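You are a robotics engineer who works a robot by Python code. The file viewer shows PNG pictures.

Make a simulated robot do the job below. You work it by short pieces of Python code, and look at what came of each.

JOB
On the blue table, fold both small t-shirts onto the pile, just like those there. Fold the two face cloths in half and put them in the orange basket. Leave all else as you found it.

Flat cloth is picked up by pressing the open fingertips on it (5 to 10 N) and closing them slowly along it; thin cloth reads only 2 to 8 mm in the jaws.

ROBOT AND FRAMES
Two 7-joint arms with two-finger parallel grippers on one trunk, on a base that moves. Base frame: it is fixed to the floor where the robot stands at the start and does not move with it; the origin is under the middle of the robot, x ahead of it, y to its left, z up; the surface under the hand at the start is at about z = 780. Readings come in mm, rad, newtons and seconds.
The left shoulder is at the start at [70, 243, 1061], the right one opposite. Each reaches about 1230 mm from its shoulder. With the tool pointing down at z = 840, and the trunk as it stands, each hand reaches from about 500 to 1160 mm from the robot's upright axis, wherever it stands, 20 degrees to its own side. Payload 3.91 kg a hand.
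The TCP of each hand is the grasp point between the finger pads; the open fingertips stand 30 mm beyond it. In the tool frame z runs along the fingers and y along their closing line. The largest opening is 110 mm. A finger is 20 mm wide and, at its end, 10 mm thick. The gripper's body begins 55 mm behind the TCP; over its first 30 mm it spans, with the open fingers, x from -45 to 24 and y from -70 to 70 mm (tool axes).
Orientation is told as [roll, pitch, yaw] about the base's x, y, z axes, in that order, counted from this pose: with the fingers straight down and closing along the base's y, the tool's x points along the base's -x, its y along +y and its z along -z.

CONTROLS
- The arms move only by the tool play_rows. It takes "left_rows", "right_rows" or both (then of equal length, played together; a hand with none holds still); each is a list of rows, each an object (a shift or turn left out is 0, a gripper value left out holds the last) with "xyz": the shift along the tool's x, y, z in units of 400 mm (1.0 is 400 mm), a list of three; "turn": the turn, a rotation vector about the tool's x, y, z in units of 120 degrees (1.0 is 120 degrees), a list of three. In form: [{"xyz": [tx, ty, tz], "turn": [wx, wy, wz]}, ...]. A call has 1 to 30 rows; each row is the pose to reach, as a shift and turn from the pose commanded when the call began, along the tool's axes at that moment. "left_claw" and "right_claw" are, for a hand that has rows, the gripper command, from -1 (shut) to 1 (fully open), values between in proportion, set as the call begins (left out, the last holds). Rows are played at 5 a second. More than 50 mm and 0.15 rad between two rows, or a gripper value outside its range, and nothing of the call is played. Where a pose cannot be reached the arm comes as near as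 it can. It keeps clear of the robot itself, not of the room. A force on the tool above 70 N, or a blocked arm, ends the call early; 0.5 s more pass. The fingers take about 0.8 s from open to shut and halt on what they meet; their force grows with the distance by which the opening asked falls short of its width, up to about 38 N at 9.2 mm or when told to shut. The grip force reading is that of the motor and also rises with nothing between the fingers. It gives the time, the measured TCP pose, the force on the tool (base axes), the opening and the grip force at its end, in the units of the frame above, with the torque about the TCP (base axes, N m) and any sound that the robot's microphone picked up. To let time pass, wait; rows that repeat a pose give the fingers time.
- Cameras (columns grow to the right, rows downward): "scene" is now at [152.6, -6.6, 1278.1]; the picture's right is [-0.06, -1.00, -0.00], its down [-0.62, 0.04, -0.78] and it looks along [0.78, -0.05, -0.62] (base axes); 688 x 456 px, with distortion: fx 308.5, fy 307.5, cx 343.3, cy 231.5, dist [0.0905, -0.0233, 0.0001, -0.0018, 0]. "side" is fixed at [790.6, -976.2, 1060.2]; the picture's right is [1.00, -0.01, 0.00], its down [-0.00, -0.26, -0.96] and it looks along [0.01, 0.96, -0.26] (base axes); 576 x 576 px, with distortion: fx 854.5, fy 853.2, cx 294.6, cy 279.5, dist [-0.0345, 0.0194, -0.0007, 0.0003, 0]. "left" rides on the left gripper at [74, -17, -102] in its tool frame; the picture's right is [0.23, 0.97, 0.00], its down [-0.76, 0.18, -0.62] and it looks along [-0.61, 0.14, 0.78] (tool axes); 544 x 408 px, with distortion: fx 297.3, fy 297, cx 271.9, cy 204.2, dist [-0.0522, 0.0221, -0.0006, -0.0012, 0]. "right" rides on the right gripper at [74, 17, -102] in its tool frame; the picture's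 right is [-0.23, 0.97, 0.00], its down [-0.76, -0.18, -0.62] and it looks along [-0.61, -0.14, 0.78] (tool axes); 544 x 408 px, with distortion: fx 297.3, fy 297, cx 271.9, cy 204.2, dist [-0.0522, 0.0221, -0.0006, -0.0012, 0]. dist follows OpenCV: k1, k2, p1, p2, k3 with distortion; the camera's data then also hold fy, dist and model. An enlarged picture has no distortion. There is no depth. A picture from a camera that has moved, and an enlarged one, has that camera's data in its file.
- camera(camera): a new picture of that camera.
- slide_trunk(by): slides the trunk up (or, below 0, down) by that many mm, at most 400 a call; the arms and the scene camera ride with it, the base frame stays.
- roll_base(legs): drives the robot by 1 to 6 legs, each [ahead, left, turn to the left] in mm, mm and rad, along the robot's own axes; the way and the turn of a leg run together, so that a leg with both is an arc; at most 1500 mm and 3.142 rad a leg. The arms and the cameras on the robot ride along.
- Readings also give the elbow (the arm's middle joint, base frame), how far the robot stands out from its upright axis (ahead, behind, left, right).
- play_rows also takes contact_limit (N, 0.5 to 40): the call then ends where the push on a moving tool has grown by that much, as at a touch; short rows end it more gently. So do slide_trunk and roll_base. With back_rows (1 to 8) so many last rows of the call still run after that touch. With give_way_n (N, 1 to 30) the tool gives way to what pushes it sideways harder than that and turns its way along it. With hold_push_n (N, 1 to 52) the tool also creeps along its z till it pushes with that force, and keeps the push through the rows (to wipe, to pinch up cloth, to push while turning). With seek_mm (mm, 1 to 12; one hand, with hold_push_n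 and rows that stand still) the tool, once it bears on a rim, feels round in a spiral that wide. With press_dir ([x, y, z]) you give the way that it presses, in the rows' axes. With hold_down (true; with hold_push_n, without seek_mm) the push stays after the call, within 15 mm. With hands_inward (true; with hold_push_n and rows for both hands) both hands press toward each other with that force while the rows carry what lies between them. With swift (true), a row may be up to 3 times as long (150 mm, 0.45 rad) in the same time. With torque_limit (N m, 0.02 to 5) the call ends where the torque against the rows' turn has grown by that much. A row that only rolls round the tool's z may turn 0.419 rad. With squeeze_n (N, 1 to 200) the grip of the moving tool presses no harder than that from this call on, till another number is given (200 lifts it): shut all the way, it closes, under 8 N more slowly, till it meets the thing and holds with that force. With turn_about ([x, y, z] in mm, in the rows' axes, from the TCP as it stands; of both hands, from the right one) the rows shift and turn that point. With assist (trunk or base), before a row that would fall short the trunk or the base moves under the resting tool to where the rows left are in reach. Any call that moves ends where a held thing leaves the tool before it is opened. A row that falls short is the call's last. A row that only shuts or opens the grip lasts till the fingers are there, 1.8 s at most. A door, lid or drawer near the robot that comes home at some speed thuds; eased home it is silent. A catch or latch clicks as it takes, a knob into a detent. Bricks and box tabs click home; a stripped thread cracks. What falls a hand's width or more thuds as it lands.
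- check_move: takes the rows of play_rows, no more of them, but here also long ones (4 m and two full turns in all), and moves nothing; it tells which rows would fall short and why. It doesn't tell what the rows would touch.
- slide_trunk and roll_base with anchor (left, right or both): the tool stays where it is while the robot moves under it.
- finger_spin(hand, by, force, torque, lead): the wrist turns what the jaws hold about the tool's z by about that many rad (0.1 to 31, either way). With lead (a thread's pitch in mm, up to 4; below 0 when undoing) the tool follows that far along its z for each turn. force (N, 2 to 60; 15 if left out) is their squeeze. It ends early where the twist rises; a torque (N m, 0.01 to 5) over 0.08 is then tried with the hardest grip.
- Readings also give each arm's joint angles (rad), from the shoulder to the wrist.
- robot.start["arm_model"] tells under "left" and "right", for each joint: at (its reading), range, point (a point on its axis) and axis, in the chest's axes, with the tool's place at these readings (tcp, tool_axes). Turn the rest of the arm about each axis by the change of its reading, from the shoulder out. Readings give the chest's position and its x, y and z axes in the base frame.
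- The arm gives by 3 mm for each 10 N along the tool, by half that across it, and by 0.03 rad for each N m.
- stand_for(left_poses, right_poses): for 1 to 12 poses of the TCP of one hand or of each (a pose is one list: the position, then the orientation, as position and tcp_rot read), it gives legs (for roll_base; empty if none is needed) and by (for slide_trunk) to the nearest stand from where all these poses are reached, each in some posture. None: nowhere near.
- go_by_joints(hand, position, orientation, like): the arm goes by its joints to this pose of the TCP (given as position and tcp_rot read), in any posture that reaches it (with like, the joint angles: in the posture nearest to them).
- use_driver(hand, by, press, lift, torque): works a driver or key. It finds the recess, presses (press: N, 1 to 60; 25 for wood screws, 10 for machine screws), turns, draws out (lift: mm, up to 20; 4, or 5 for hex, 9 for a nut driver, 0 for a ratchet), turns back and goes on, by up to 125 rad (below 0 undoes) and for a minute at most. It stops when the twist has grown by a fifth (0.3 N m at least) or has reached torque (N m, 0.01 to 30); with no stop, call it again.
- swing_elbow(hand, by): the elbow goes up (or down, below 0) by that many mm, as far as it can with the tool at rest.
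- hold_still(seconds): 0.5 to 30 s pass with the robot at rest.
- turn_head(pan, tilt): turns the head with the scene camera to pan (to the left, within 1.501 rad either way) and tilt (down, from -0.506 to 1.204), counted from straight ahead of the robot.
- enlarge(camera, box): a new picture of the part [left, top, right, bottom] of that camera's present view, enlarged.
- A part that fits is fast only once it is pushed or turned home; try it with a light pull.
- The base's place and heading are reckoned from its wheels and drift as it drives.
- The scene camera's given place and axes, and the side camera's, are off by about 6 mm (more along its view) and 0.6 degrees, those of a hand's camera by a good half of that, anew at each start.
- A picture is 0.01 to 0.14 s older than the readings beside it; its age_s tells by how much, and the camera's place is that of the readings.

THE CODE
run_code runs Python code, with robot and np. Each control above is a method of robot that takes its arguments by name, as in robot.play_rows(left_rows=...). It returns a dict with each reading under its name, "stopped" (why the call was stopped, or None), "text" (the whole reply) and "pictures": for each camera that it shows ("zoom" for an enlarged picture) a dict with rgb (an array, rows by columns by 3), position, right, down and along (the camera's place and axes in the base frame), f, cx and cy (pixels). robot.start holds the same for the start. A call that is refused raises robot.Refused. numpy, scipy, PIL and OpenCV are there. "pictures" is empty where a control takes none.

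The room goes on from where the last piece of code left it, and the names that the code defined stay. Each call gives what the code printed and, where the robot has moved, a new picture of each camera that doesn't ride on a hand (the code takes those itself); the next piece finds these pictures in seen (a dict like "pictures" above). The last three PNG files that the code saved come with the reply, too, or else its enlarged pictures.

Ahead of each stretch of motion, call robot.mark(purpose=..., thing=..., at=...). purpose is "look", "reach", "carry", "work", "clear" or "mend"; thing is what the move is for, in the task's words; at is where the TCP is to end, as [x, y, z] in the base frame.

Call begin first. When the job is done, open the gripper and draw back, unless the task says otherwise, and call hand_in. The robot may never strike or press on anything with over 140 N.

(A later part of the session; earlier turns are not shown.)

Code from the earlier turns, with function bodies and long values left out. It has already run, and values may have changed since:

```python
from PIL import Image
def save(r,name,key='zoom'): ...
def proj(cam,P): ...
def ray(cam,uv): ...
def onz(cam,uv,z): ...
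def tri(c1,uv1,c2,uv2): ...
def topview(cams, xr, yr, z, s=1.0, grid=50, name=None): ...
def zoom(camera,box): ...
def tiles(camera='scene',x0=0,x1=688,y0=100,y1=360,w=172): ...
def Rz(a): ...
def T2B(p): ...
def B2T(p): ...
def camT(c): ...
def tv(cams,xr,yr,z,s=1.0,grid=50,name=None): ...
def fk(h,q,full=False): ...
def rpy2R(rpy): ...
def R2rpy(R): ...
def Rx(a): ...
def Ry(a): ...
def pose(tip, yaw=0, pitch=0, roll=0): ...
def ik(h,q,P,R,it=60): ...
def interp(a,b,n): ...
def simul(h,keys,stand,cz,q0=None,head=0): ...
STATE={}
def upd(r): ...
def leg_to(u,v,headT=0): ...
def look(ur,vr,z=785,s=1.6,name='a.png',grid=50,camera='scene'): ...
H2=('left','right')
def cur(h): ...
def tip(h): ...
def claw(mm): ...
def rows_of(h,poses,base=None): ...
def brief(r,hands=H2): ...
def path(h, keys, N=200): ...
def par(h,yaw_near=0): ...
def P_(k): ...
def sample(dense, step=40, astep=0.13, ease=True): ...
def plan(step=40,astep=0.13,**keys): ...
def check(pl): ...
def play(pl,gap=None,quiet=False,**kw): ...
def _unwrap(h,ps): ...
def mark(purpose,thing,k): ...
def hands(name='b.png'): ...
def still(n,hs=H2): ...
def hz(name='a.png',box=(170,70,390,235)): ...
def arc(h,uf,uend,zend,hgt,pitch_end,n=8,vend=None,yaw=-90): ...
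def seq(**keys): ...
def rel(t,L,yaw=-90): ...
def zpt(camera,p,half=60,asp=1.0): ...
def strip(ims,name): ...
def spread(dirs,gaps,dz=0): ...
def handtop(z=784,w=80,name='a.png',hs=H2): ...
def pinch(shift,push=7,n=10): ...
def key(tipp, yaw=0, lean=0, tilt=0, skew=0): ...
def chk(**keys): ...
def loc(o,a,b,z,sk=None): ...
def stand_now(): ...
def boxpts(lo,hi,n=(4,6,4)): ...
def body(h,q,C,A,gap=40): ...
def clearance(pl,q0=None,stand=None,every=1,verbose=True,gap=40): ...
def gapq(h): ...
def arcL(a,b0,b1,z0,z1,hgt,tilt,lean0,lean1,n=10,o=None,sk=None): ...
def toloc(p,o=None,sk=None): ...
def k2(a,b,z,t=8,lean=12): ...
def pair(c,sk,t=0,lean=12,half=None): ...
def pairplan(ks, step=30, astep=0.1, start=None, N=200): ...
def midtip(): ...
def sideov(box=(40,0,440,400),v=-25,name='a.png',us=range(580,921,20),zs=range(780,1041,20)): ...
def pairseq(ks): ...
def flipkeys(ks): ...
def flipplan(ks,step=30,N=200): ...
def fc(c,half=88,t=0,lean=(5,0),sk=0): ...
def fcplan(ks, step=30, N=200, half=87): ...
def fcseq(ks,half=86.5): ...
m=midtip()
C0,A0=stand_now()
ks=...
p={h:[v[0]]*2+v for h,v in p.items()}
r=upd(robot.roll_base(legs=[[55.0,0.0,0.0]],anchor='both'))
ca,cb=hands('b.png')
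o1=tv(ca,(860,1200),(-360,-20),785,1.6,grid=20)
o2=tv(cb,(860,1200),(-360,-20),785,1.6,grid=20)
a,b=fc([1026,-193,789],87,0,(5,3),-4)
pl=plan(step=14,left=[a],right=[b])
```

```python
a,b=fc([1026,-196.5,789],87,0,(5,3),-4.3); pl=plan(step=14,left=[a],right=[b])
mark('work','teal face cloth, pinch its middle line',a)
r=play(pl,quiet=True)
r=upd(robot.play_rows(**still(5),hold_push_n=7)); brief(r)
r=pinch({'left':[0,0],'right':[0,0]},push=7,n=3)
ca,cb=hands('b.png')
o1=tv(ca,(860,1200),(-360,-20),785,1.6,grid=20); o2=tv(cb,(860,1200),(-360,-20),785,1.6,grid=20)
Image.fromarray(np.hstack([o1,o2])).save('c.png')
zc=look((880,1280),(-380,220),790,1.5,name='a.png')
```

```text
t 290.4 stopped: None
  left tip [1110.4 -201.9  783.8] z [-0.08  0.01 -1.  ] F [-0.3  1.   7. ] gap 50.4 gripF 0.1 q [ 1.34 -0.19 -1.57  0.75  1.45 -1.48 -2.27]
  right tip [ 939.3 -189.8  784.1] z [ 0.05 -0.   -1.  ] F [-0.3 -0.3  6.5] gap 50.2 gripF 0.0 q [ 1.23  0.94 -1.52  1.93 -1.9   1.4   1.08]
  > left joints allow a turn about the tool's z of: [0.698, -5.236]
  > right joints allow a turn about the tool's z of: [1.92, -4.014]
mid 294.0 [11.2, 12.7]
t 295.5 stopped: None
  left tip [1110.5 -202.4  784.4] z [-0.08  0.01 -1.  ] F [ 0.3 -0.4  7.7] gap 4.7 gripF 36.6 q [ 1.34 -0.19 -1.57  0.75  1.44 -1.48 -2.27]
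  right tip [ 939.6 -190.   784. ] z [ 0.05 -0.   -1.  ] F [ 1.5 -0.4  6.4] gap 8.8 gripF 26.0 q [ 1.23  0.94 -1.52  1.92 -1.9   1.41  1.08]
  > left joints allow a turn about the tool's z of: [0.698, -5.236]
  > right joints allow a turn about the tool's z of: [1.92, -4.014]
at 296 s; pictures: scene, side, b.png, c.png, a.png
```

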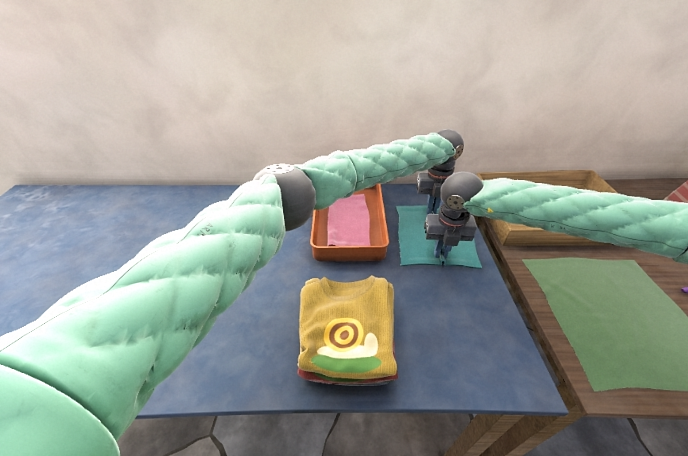

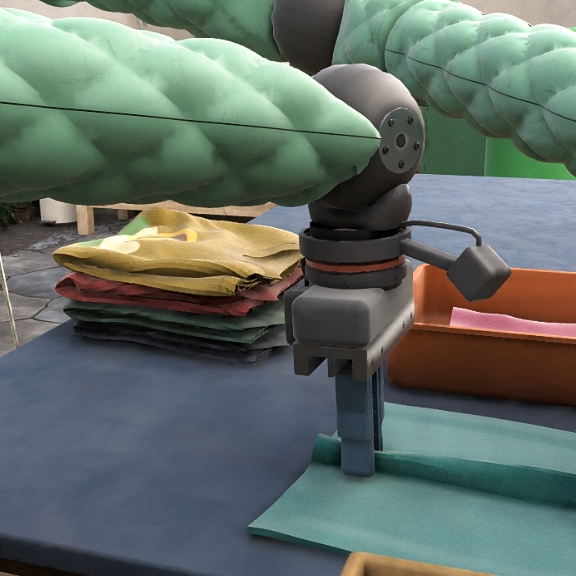

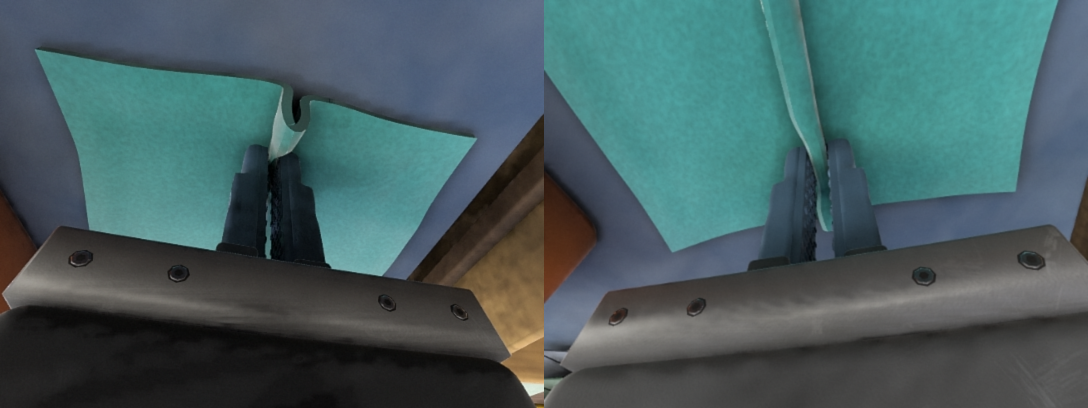

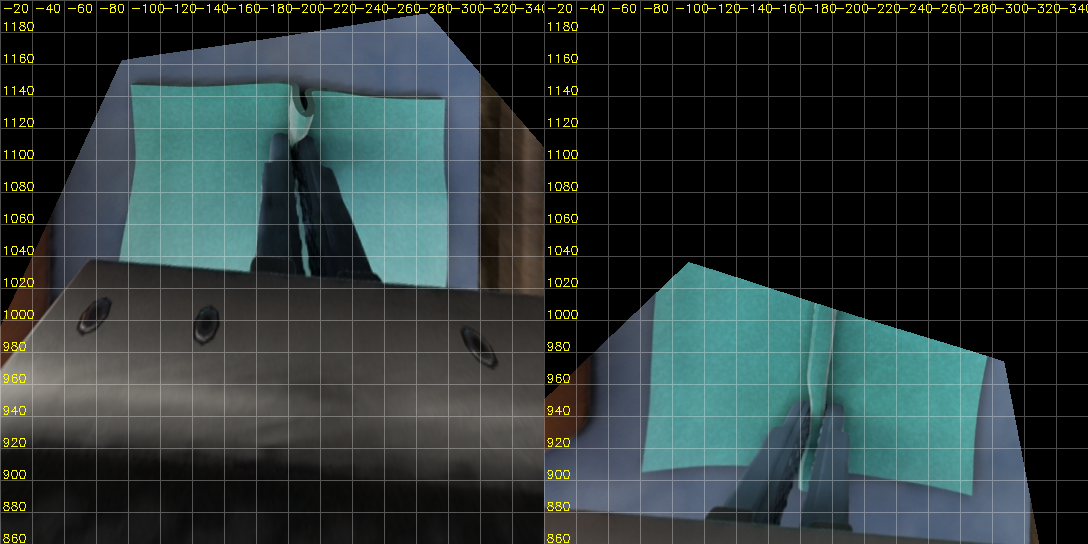

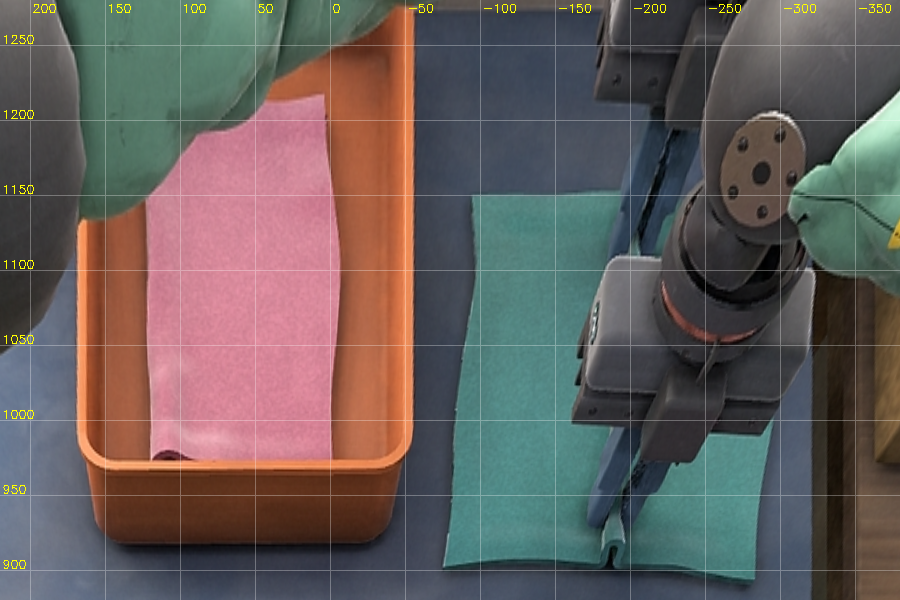

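```python
cL,cR=tip('left'),tip('right'); m=midtip(); hf=np.linalg.norm(cL-cR)/2; print(hf)
ks=[[*m,0,5,3,-4.2],[m[0]+1,m[1],850,0,5,3,-4.2],[m[0]+8,m[1],930,0,6,4,-3.5],[1050,-150,985,0,8,7,-1.5],[1078,-50,985,0,9,9,0],[1082,3,955,-2,9,10,0]]
pl=fcplan(ks,step=26,half=hf); out,q=clearance(pl,gap=8); t=check(pl)
mark('carry','teal face cloth, folded in half, to the orange basket',fc([1082,103,814],hf,-21,(9,12))[0])
def ok(pl):
    n=len(next(iter(pl.values()))); stp=int(np.ceil(n/30))
    return robot.check_move(**{h+'_rows':rows_of(h,p[::-1][::stp][::-1]) for h,p in pl.items()})['text'].startswith('every row')
if min(o[1] for o in out)>10 and ok(pl): r=play(pl)
robot.camera(camera='side')
A_=zoom('scene',[270,120,440,270]); B_=zoom('side',[330,80,576,400])
strip([A_['rgb'],B_['rgb']],'a.png'); ca,cb=hands('b.png')
o1=tv(ca,(900,1280),(-100,220),792,1.6,grid=20); o2=tv(cb,(900,1280),(-100,220),792,1.6,grid=20)
Image.fromarray(np.hstack([o1,o2])).save('c.png')
```

```text
85.67761538649353
  closest (0, 37, 'forearm', 'wrist') end (16, 59, 'forearm', 'wrist') max ik err 0 lowest body z 878 {'left': array([ 1.54,  0.14, -1.59,  0.96,  1.71, -1.61, -2.32]), 'right': array([ 1.56,  0.61, -1.62,  1.84, -1.77,  1.5 ,  1.24])}
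17 rows; check: every row is in reach
t 299.4 stopped: None
  left tip [1167.     3.4  951.5] z [-0.16 -0.03 -0.99] F [-1.9 -0.7  0.2] gap 4.4 gripF 35.6 q [ 1.48  0.15 -1.44  1.01  1.56 -1.69 -2.27]
  right tip [995.7   2.5 952.9] z [ 0.18 -0.03 -0.98] F [ 0.9 -0.3  0.1] gap 8.1 gripF 27.6 q [ 1.43  0.62 -1.45  1.88 -1.86  1.61  1.23]
  > left joints allow a turn about the tool's z of: [0.698, -5.236]
  > right joints allow a turn about the tool's z of: [1.92, -4.189]
at 300 s; pictures: scene, side, a.png, b.png, c.png
```

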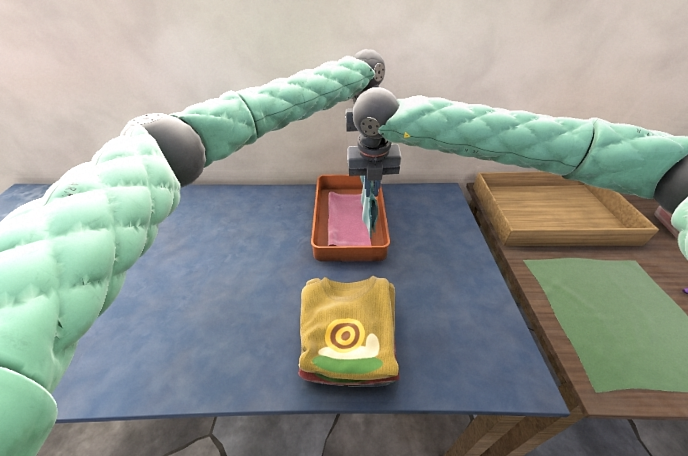

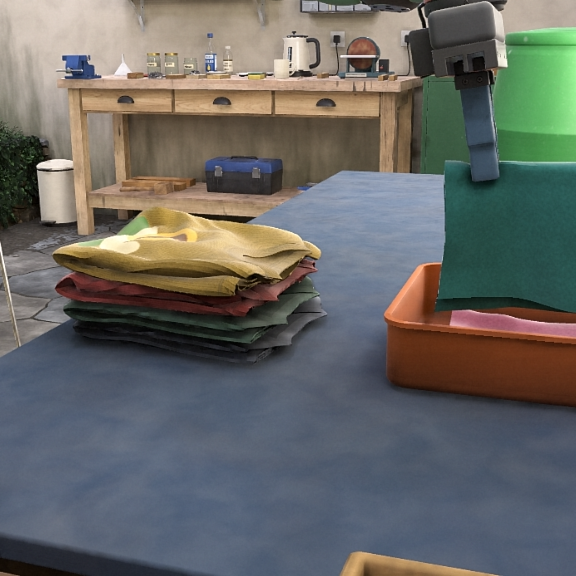

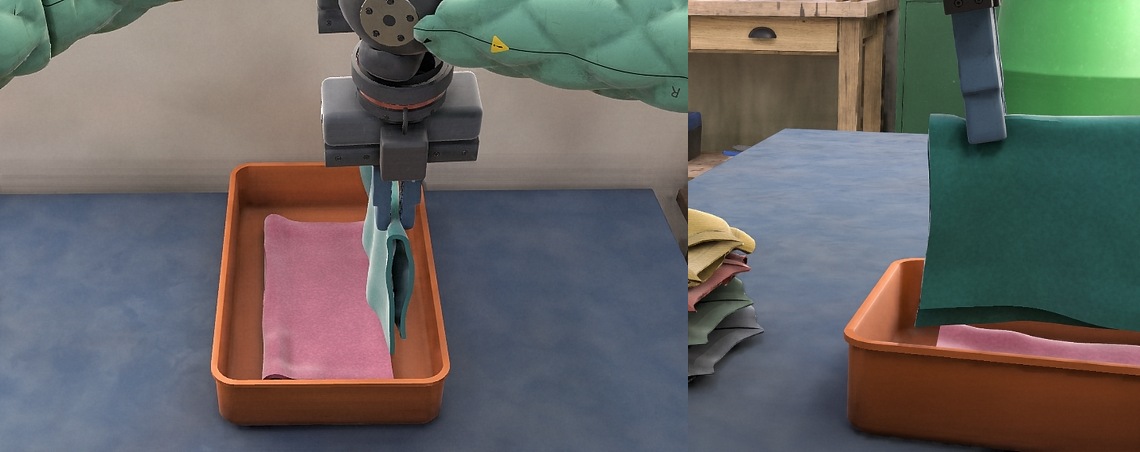

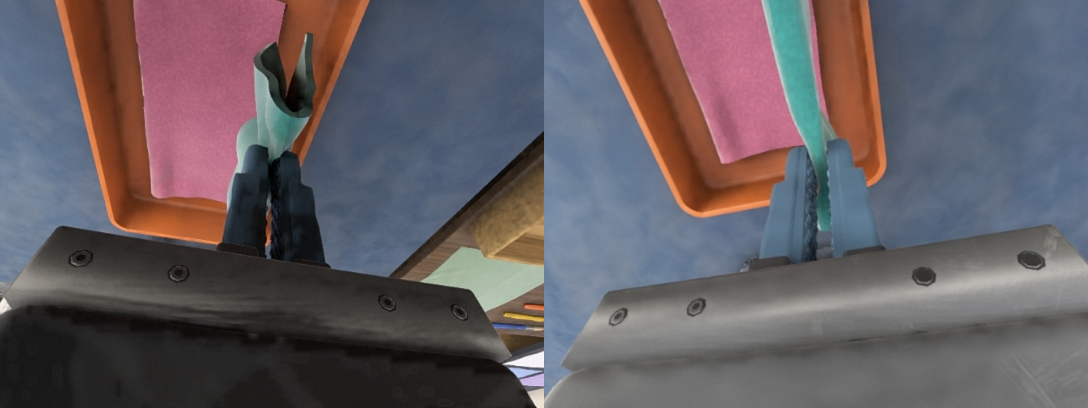

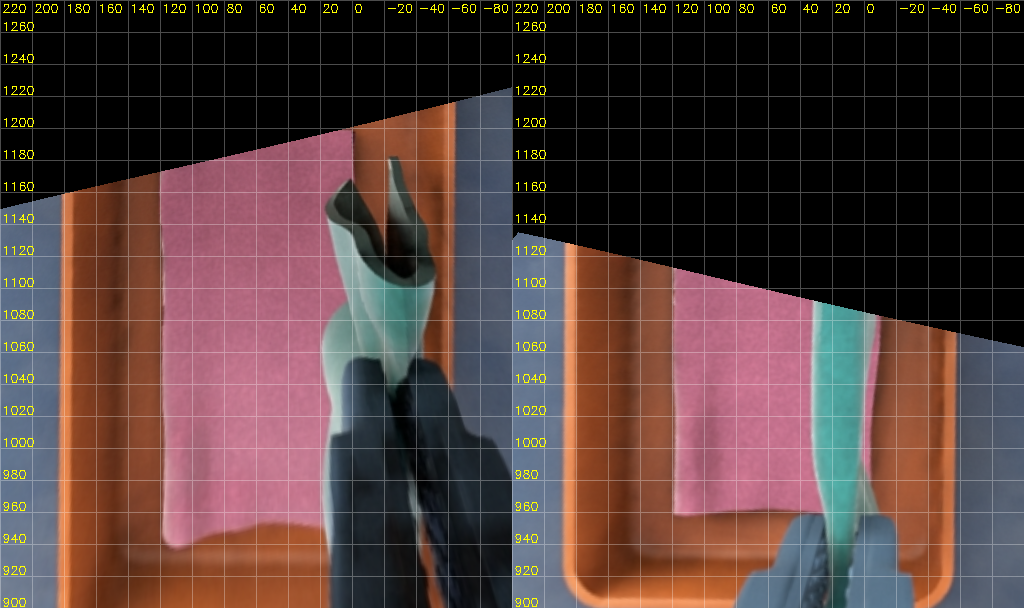

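```python
m=midtip()
ks=[[*m,-2,9,10,0],[1082,4,925,-5,9,10,0],[1082,6,902,-8,9,11,0],[1082,22,891,-11,9,11,0],[1082,47,872,-14,9,11,0],[1082,73,847,-17,9,11,0],[1082,93,826,-20,9,11,0],[1082,103,814,-21,9,11,0]]
pl=fcplan(ks,step=13,half=hf); out,q=clearance(pl,gap=8); check(pl)
if min(o[1] for o in out)>10 and ok(pl): r=play(pl)
A_=zoom('scene',[290,150,420,270]); Image.fromarray(A_['rgb']).save('a.png'); ca,cb=hands('b.png')
o1=tv(ca,(900,1280),(-100,220),800,1.6,grid=20); o2=tv(cb,(900,1280),(-100,220),800,1.6,grid=20)
Image.fromarray(np.hstack([o1,o2])).save('c.png')
```

```text
closest (15, 41, 'forearm', 'wrist') end (15, 41, 'forearm', 'wrist') max ik err 0 lowest body z 860 {'left': array([ 1.29,  0.36, -1.4 ,  1.07,  1.69, -1.39, -2.52]), 'right': array([ 1.54,  0.27, -1.89,  1.64, -1.89,  1.57,  1.38])}
16 rows; check: every row is in reach
t 304.4 stopped: None
  left tip [1167.9  103.7  813.4] z [-0.16 -0.35 -0.92] F [-2.7 -0.8  0.6] gap 4.4 gripF 35.6 q [ 1.25  0.36 -1.33  1.1   1.63 -1.43 -2.49]
  right tip [996.4 105.  814. ] z [ 0.19 -0.35 -0.92] F [ 2.  -0.2  0.1] gap 8.1 gripF 27.5 q [ 1.38  0.31 -1.67  1.66 -2.05  1.74  1.32]
  > left joints allow a turn about the tool's z of: [0.349, -5.585]
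  > right joints allow a turn about the tool's z of: [1.92, -4.363]
at 304 s; pictures: scene, side, a.png, b.png, c.png
```

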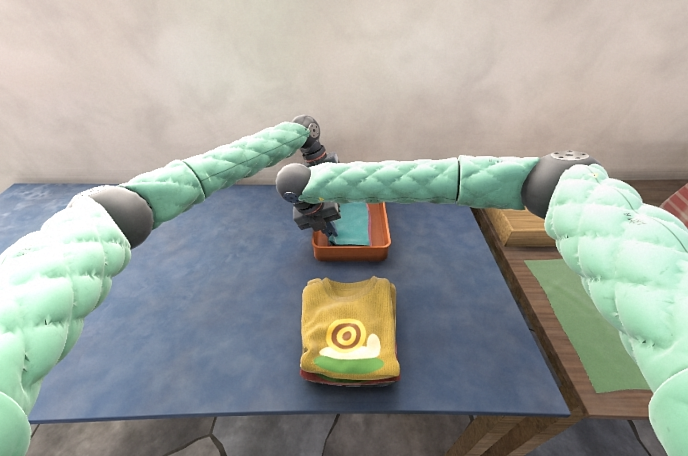

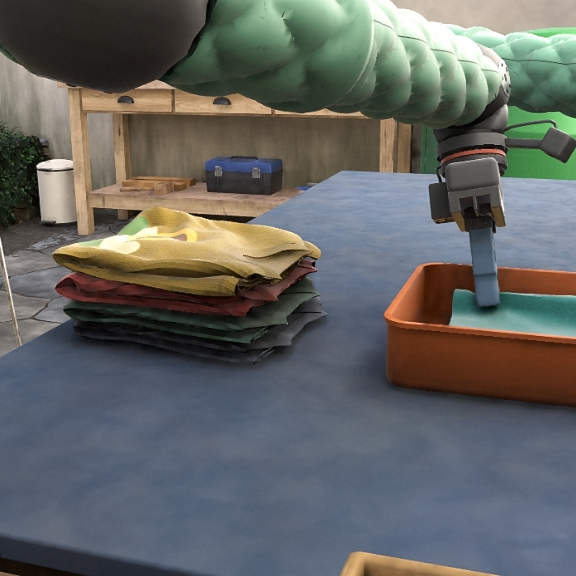

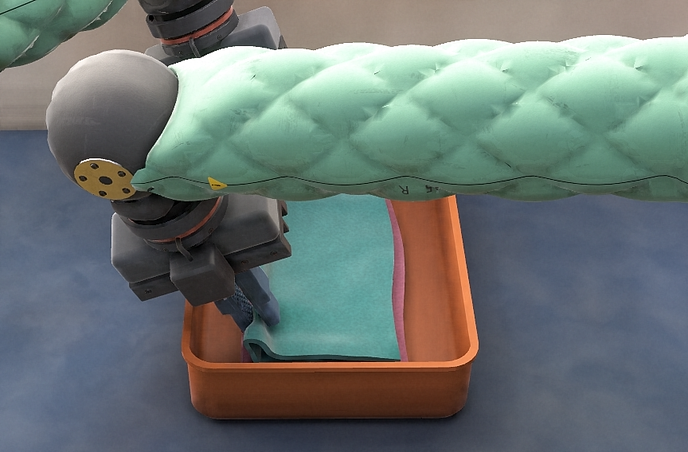

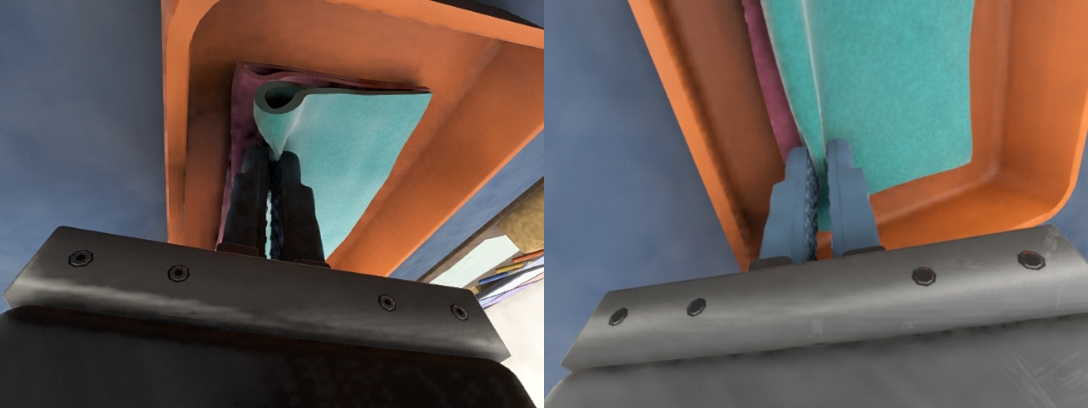

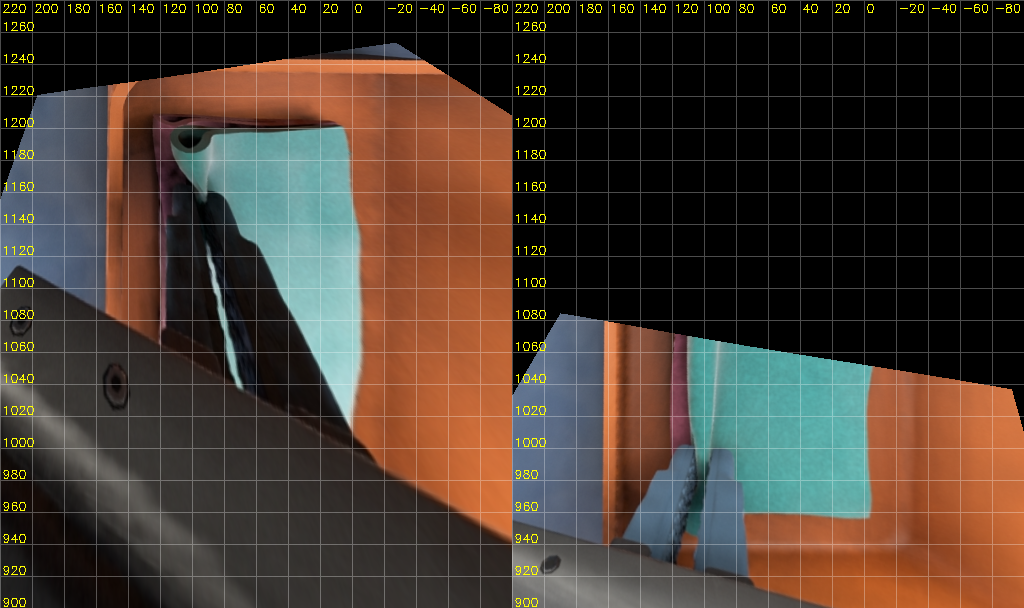

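```python
ks=[[1082,104,815,-18,9,11,0],[1082,107,817,-13,9,11,0],[1082,111,820,-8,9,11,0],[1082,115,827,-3,9,11,0],[1082,115,847,0,9,11,0],[1080,113,878,0,9,10,0]]
pl=fcseq(ks,half=hf)
a,b=fc([1080,113,878],hf,0,(9,10))
d={'left':path('left',[a,[1130,190,960,-165,6,0],[1000,330,1010,-130,2,0],[860,400,1030,-100,0,0]]),'right':path('right',[b,[960,70,960,-165,-6,0],[890,-90,1010,-130,-2,0],[830,-240,1030,-100,0,0]])}
p2=sample(d,38,0.13)
pl={h:pl[h]+p2[h] for h in H2}
out,q=clearance(pl,gap=22); check(pl)
mark('clear','teal face cloth',[860,400,1030,-100,0,0])
if min(o[1] for o in out)>10 and ok(pl): r=play(pl,gap=22)
zc=look((900,1280),(-100,220),805,2.2,name='a.png',grid=20)
zc2=look((560,880),(-100,220),868,2.4,name='b.png',grid=20)
strip([zc['rgb'],zc2['rgb'],zoom('side',[30,170,350,400])['rgb']],'c.png')
```

```text
closest (0, 41, 'forearm', 'wrist') end (19, 345, 'upper', 'upper') max ik err 0 lowest body z 866 {'left': array([ 1.71,  1.14, -1.64,  2.14,  1.65, -1.59, -0.75]), 'right': array([ 1.72,  1.17, -1.64,  2.2 , -1.49,  1.59, -0.38])}
20 rows; check: every row is in reach
t 309.5 stopped: None
  left tip [ 858.4  400.9 1027.3] z [ 0.   -0.01 -1.  ] F [-0.3  0.1  0.5] gap 21.6 gripF 0.1 q [ 1.46  1.15 -1.34  2.15  1.6  -1.69 -0.74]
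  right tip [ 826.4 -240.9 1030. ] z [ 0. -0. -1.] F [-0.4 -0.1  0.4] gap 22.1 gripF 0.0 q [ 1.48  1.17 -1.35  2.22 -1.53  1.69 -0.36]
  > left joints allow a turn about the tool's z of: [2.269, -3.665]
  > right joints allow a turn about the tool's z of: [3.316, -2.618]
at 310 s; pictures: scene, side, a.png, b.png, c.png
```

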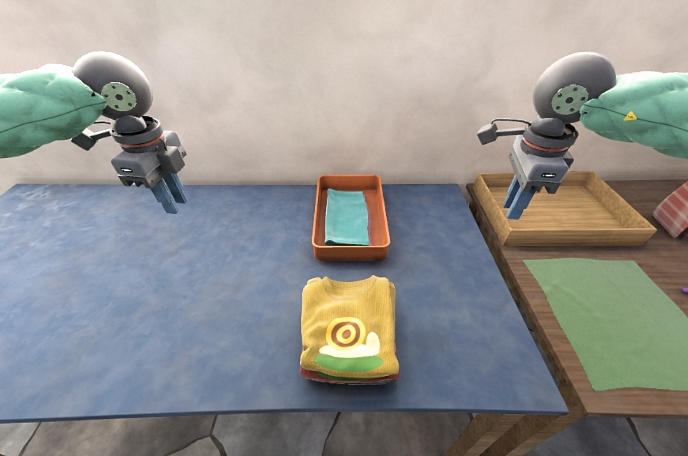

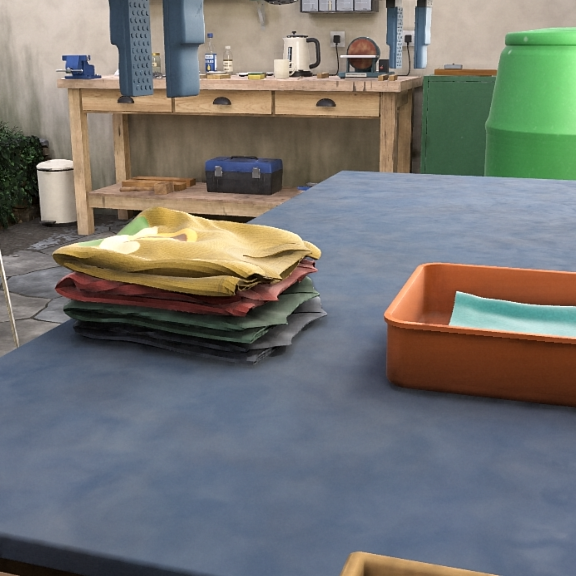

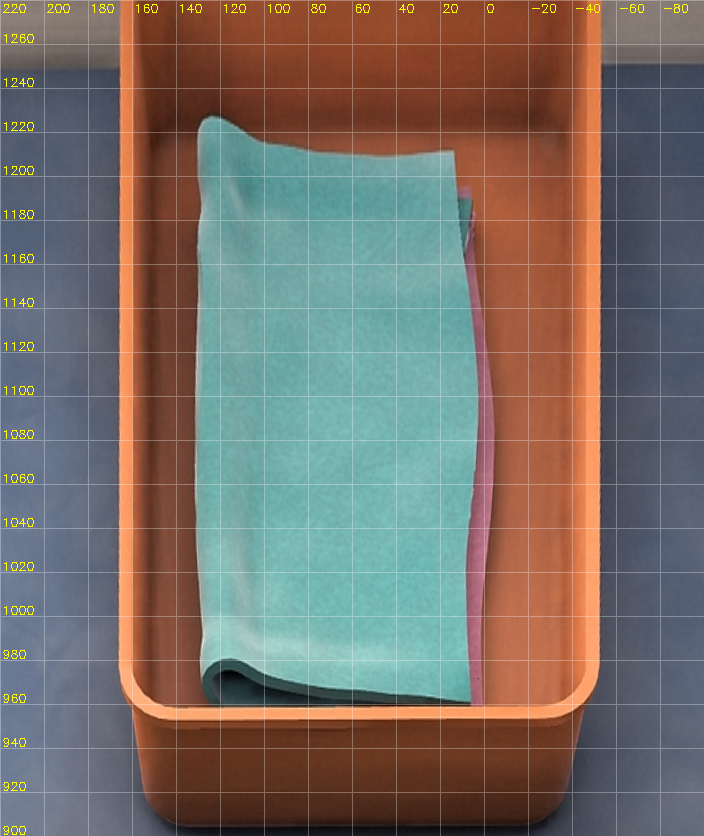

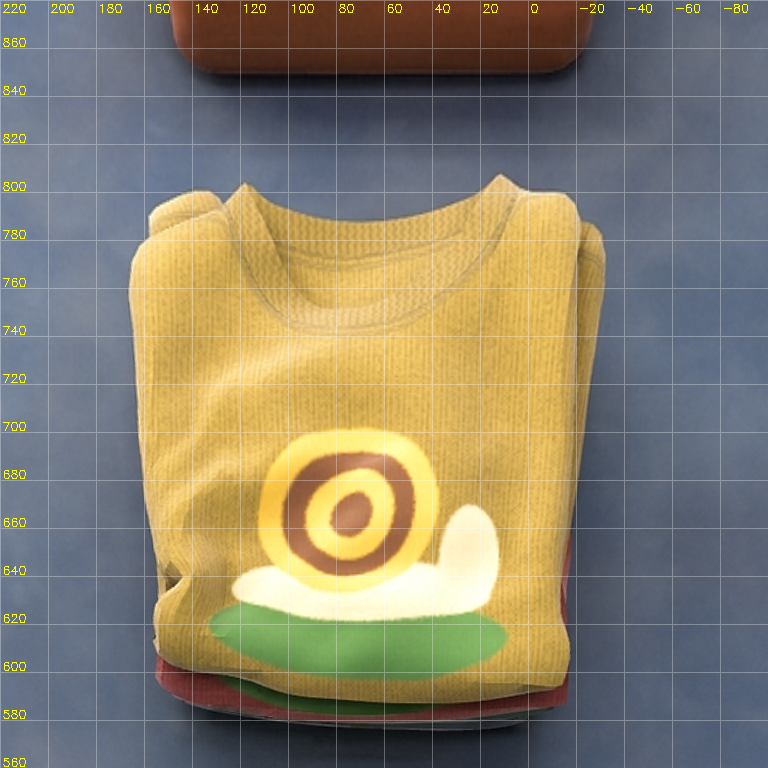

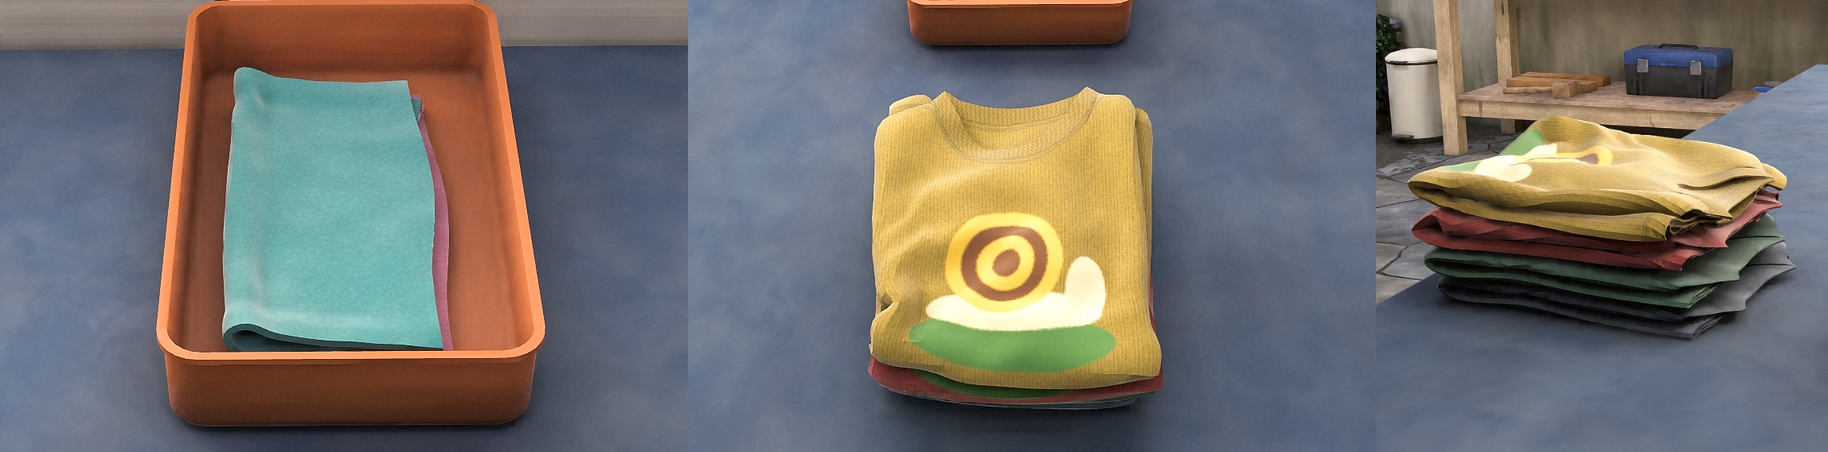

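```python
mark('clear','hands',[858,401,1027,-100]); r=upd(robot.play_rows(**still(1),left_claw=1,right_claw=1)); brief(r)
print(r['text'][:1500])
```

```text
t 311.6 stopped: None
  left tip [ 858.8  400.8 1026.7] z [ 0.01 -0.01 -1.  ] F [-0.8 -0.4  0.6] gap 109.7 gripF 0.0 q [ 1.46  1.15 -1.34  2.15  1.59 -1.69 -0.74]
  right tip [ 827.2 -240.9 1029.8] z [-0. -0. -1.] F [-0.4 -0.2  0.3] gap 110.0 gripF 0.1 q [ 1.48  1.17 -1.35  2.21 -1.53  1.7  -0.36]
  > left joints allow a turn about the tool's z of: [2.269, -3.665]
  > right joints allow a turn about the tool's z of: [3.316, -2.618]
t: 311.6
left_position: [939.5, 124.2, 1056.7]
left_tcp_rot: [0.007, -0.005, -2.052]
left_wrist_force: [-0.9, -0.1, 0.6]
left_mean force: [-0.57, 0.04, 0.57]
left_ft_torque: [0.02, -0.12, -0.01]
left_finger_gap: 109.7
left_finger_force: 0.0
left_joint angles: [1.459, 1.148, -1.342, 2.152, 1.593, -1.689, -0.742]
left_elbow: [767.0, 597.0, 1186.0]
right_position: [716.5, -478.5, 1059.8]
right_tcp_rot: [-0.002, -0.002, -2.051]
right_wrist_force: [-0.4, -0.1, 0.3]
right_mean force: [-0.52, -0.06, 0.38]
right_ft_torque: [0.01, -0.07, 0.01]
right_finger_gap: 110.0
right_finger_force: 0.1
right_joint angles: [1.475, 1.171, -1.353, 2.211, -1.529, 1.695, -0.365]
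right_elbow: [313.0, -777.0, 1190.0]
left joints allow a turn about the tool's z of: [2.269, -3.665]
right joints allow a turn about the tool's z of: [3.316, -2.618]
trunk travel left (down, up): [-651.0, 289.0]
robot x, y, heading: [238.8, 11.0, -0.31]
stands out: [700.0, 270.0, 810.0, 810.0]
chest position: [246.5, 7.7, 1205.0]
chest axes: [[0.952, -0.306, -0.0078], [0.306, 0.952, 0.0], [0.0074, -0.0024, 1.0]]
head pan, tilt: [0.0, 0.75]
at 312 s; pictures: scene, side
```

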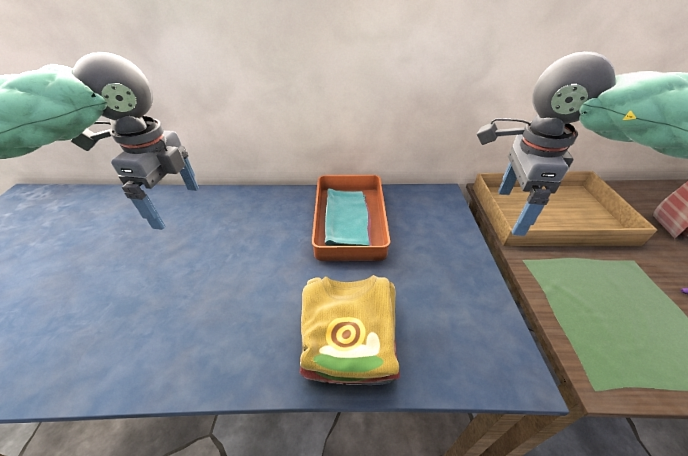

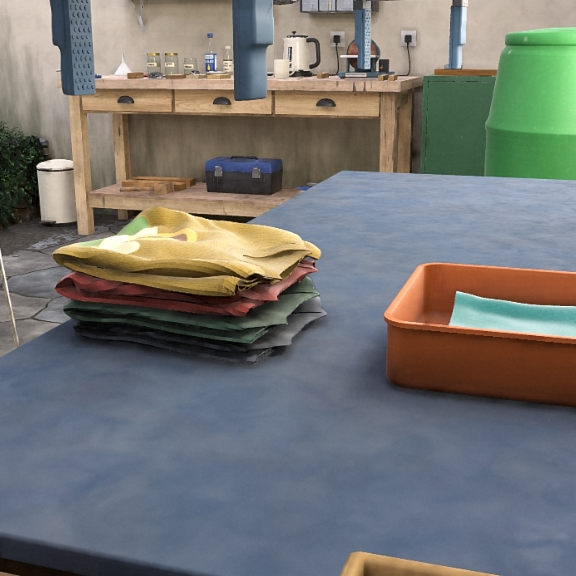

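Request:
hand_in()

```text
Handed in.
```

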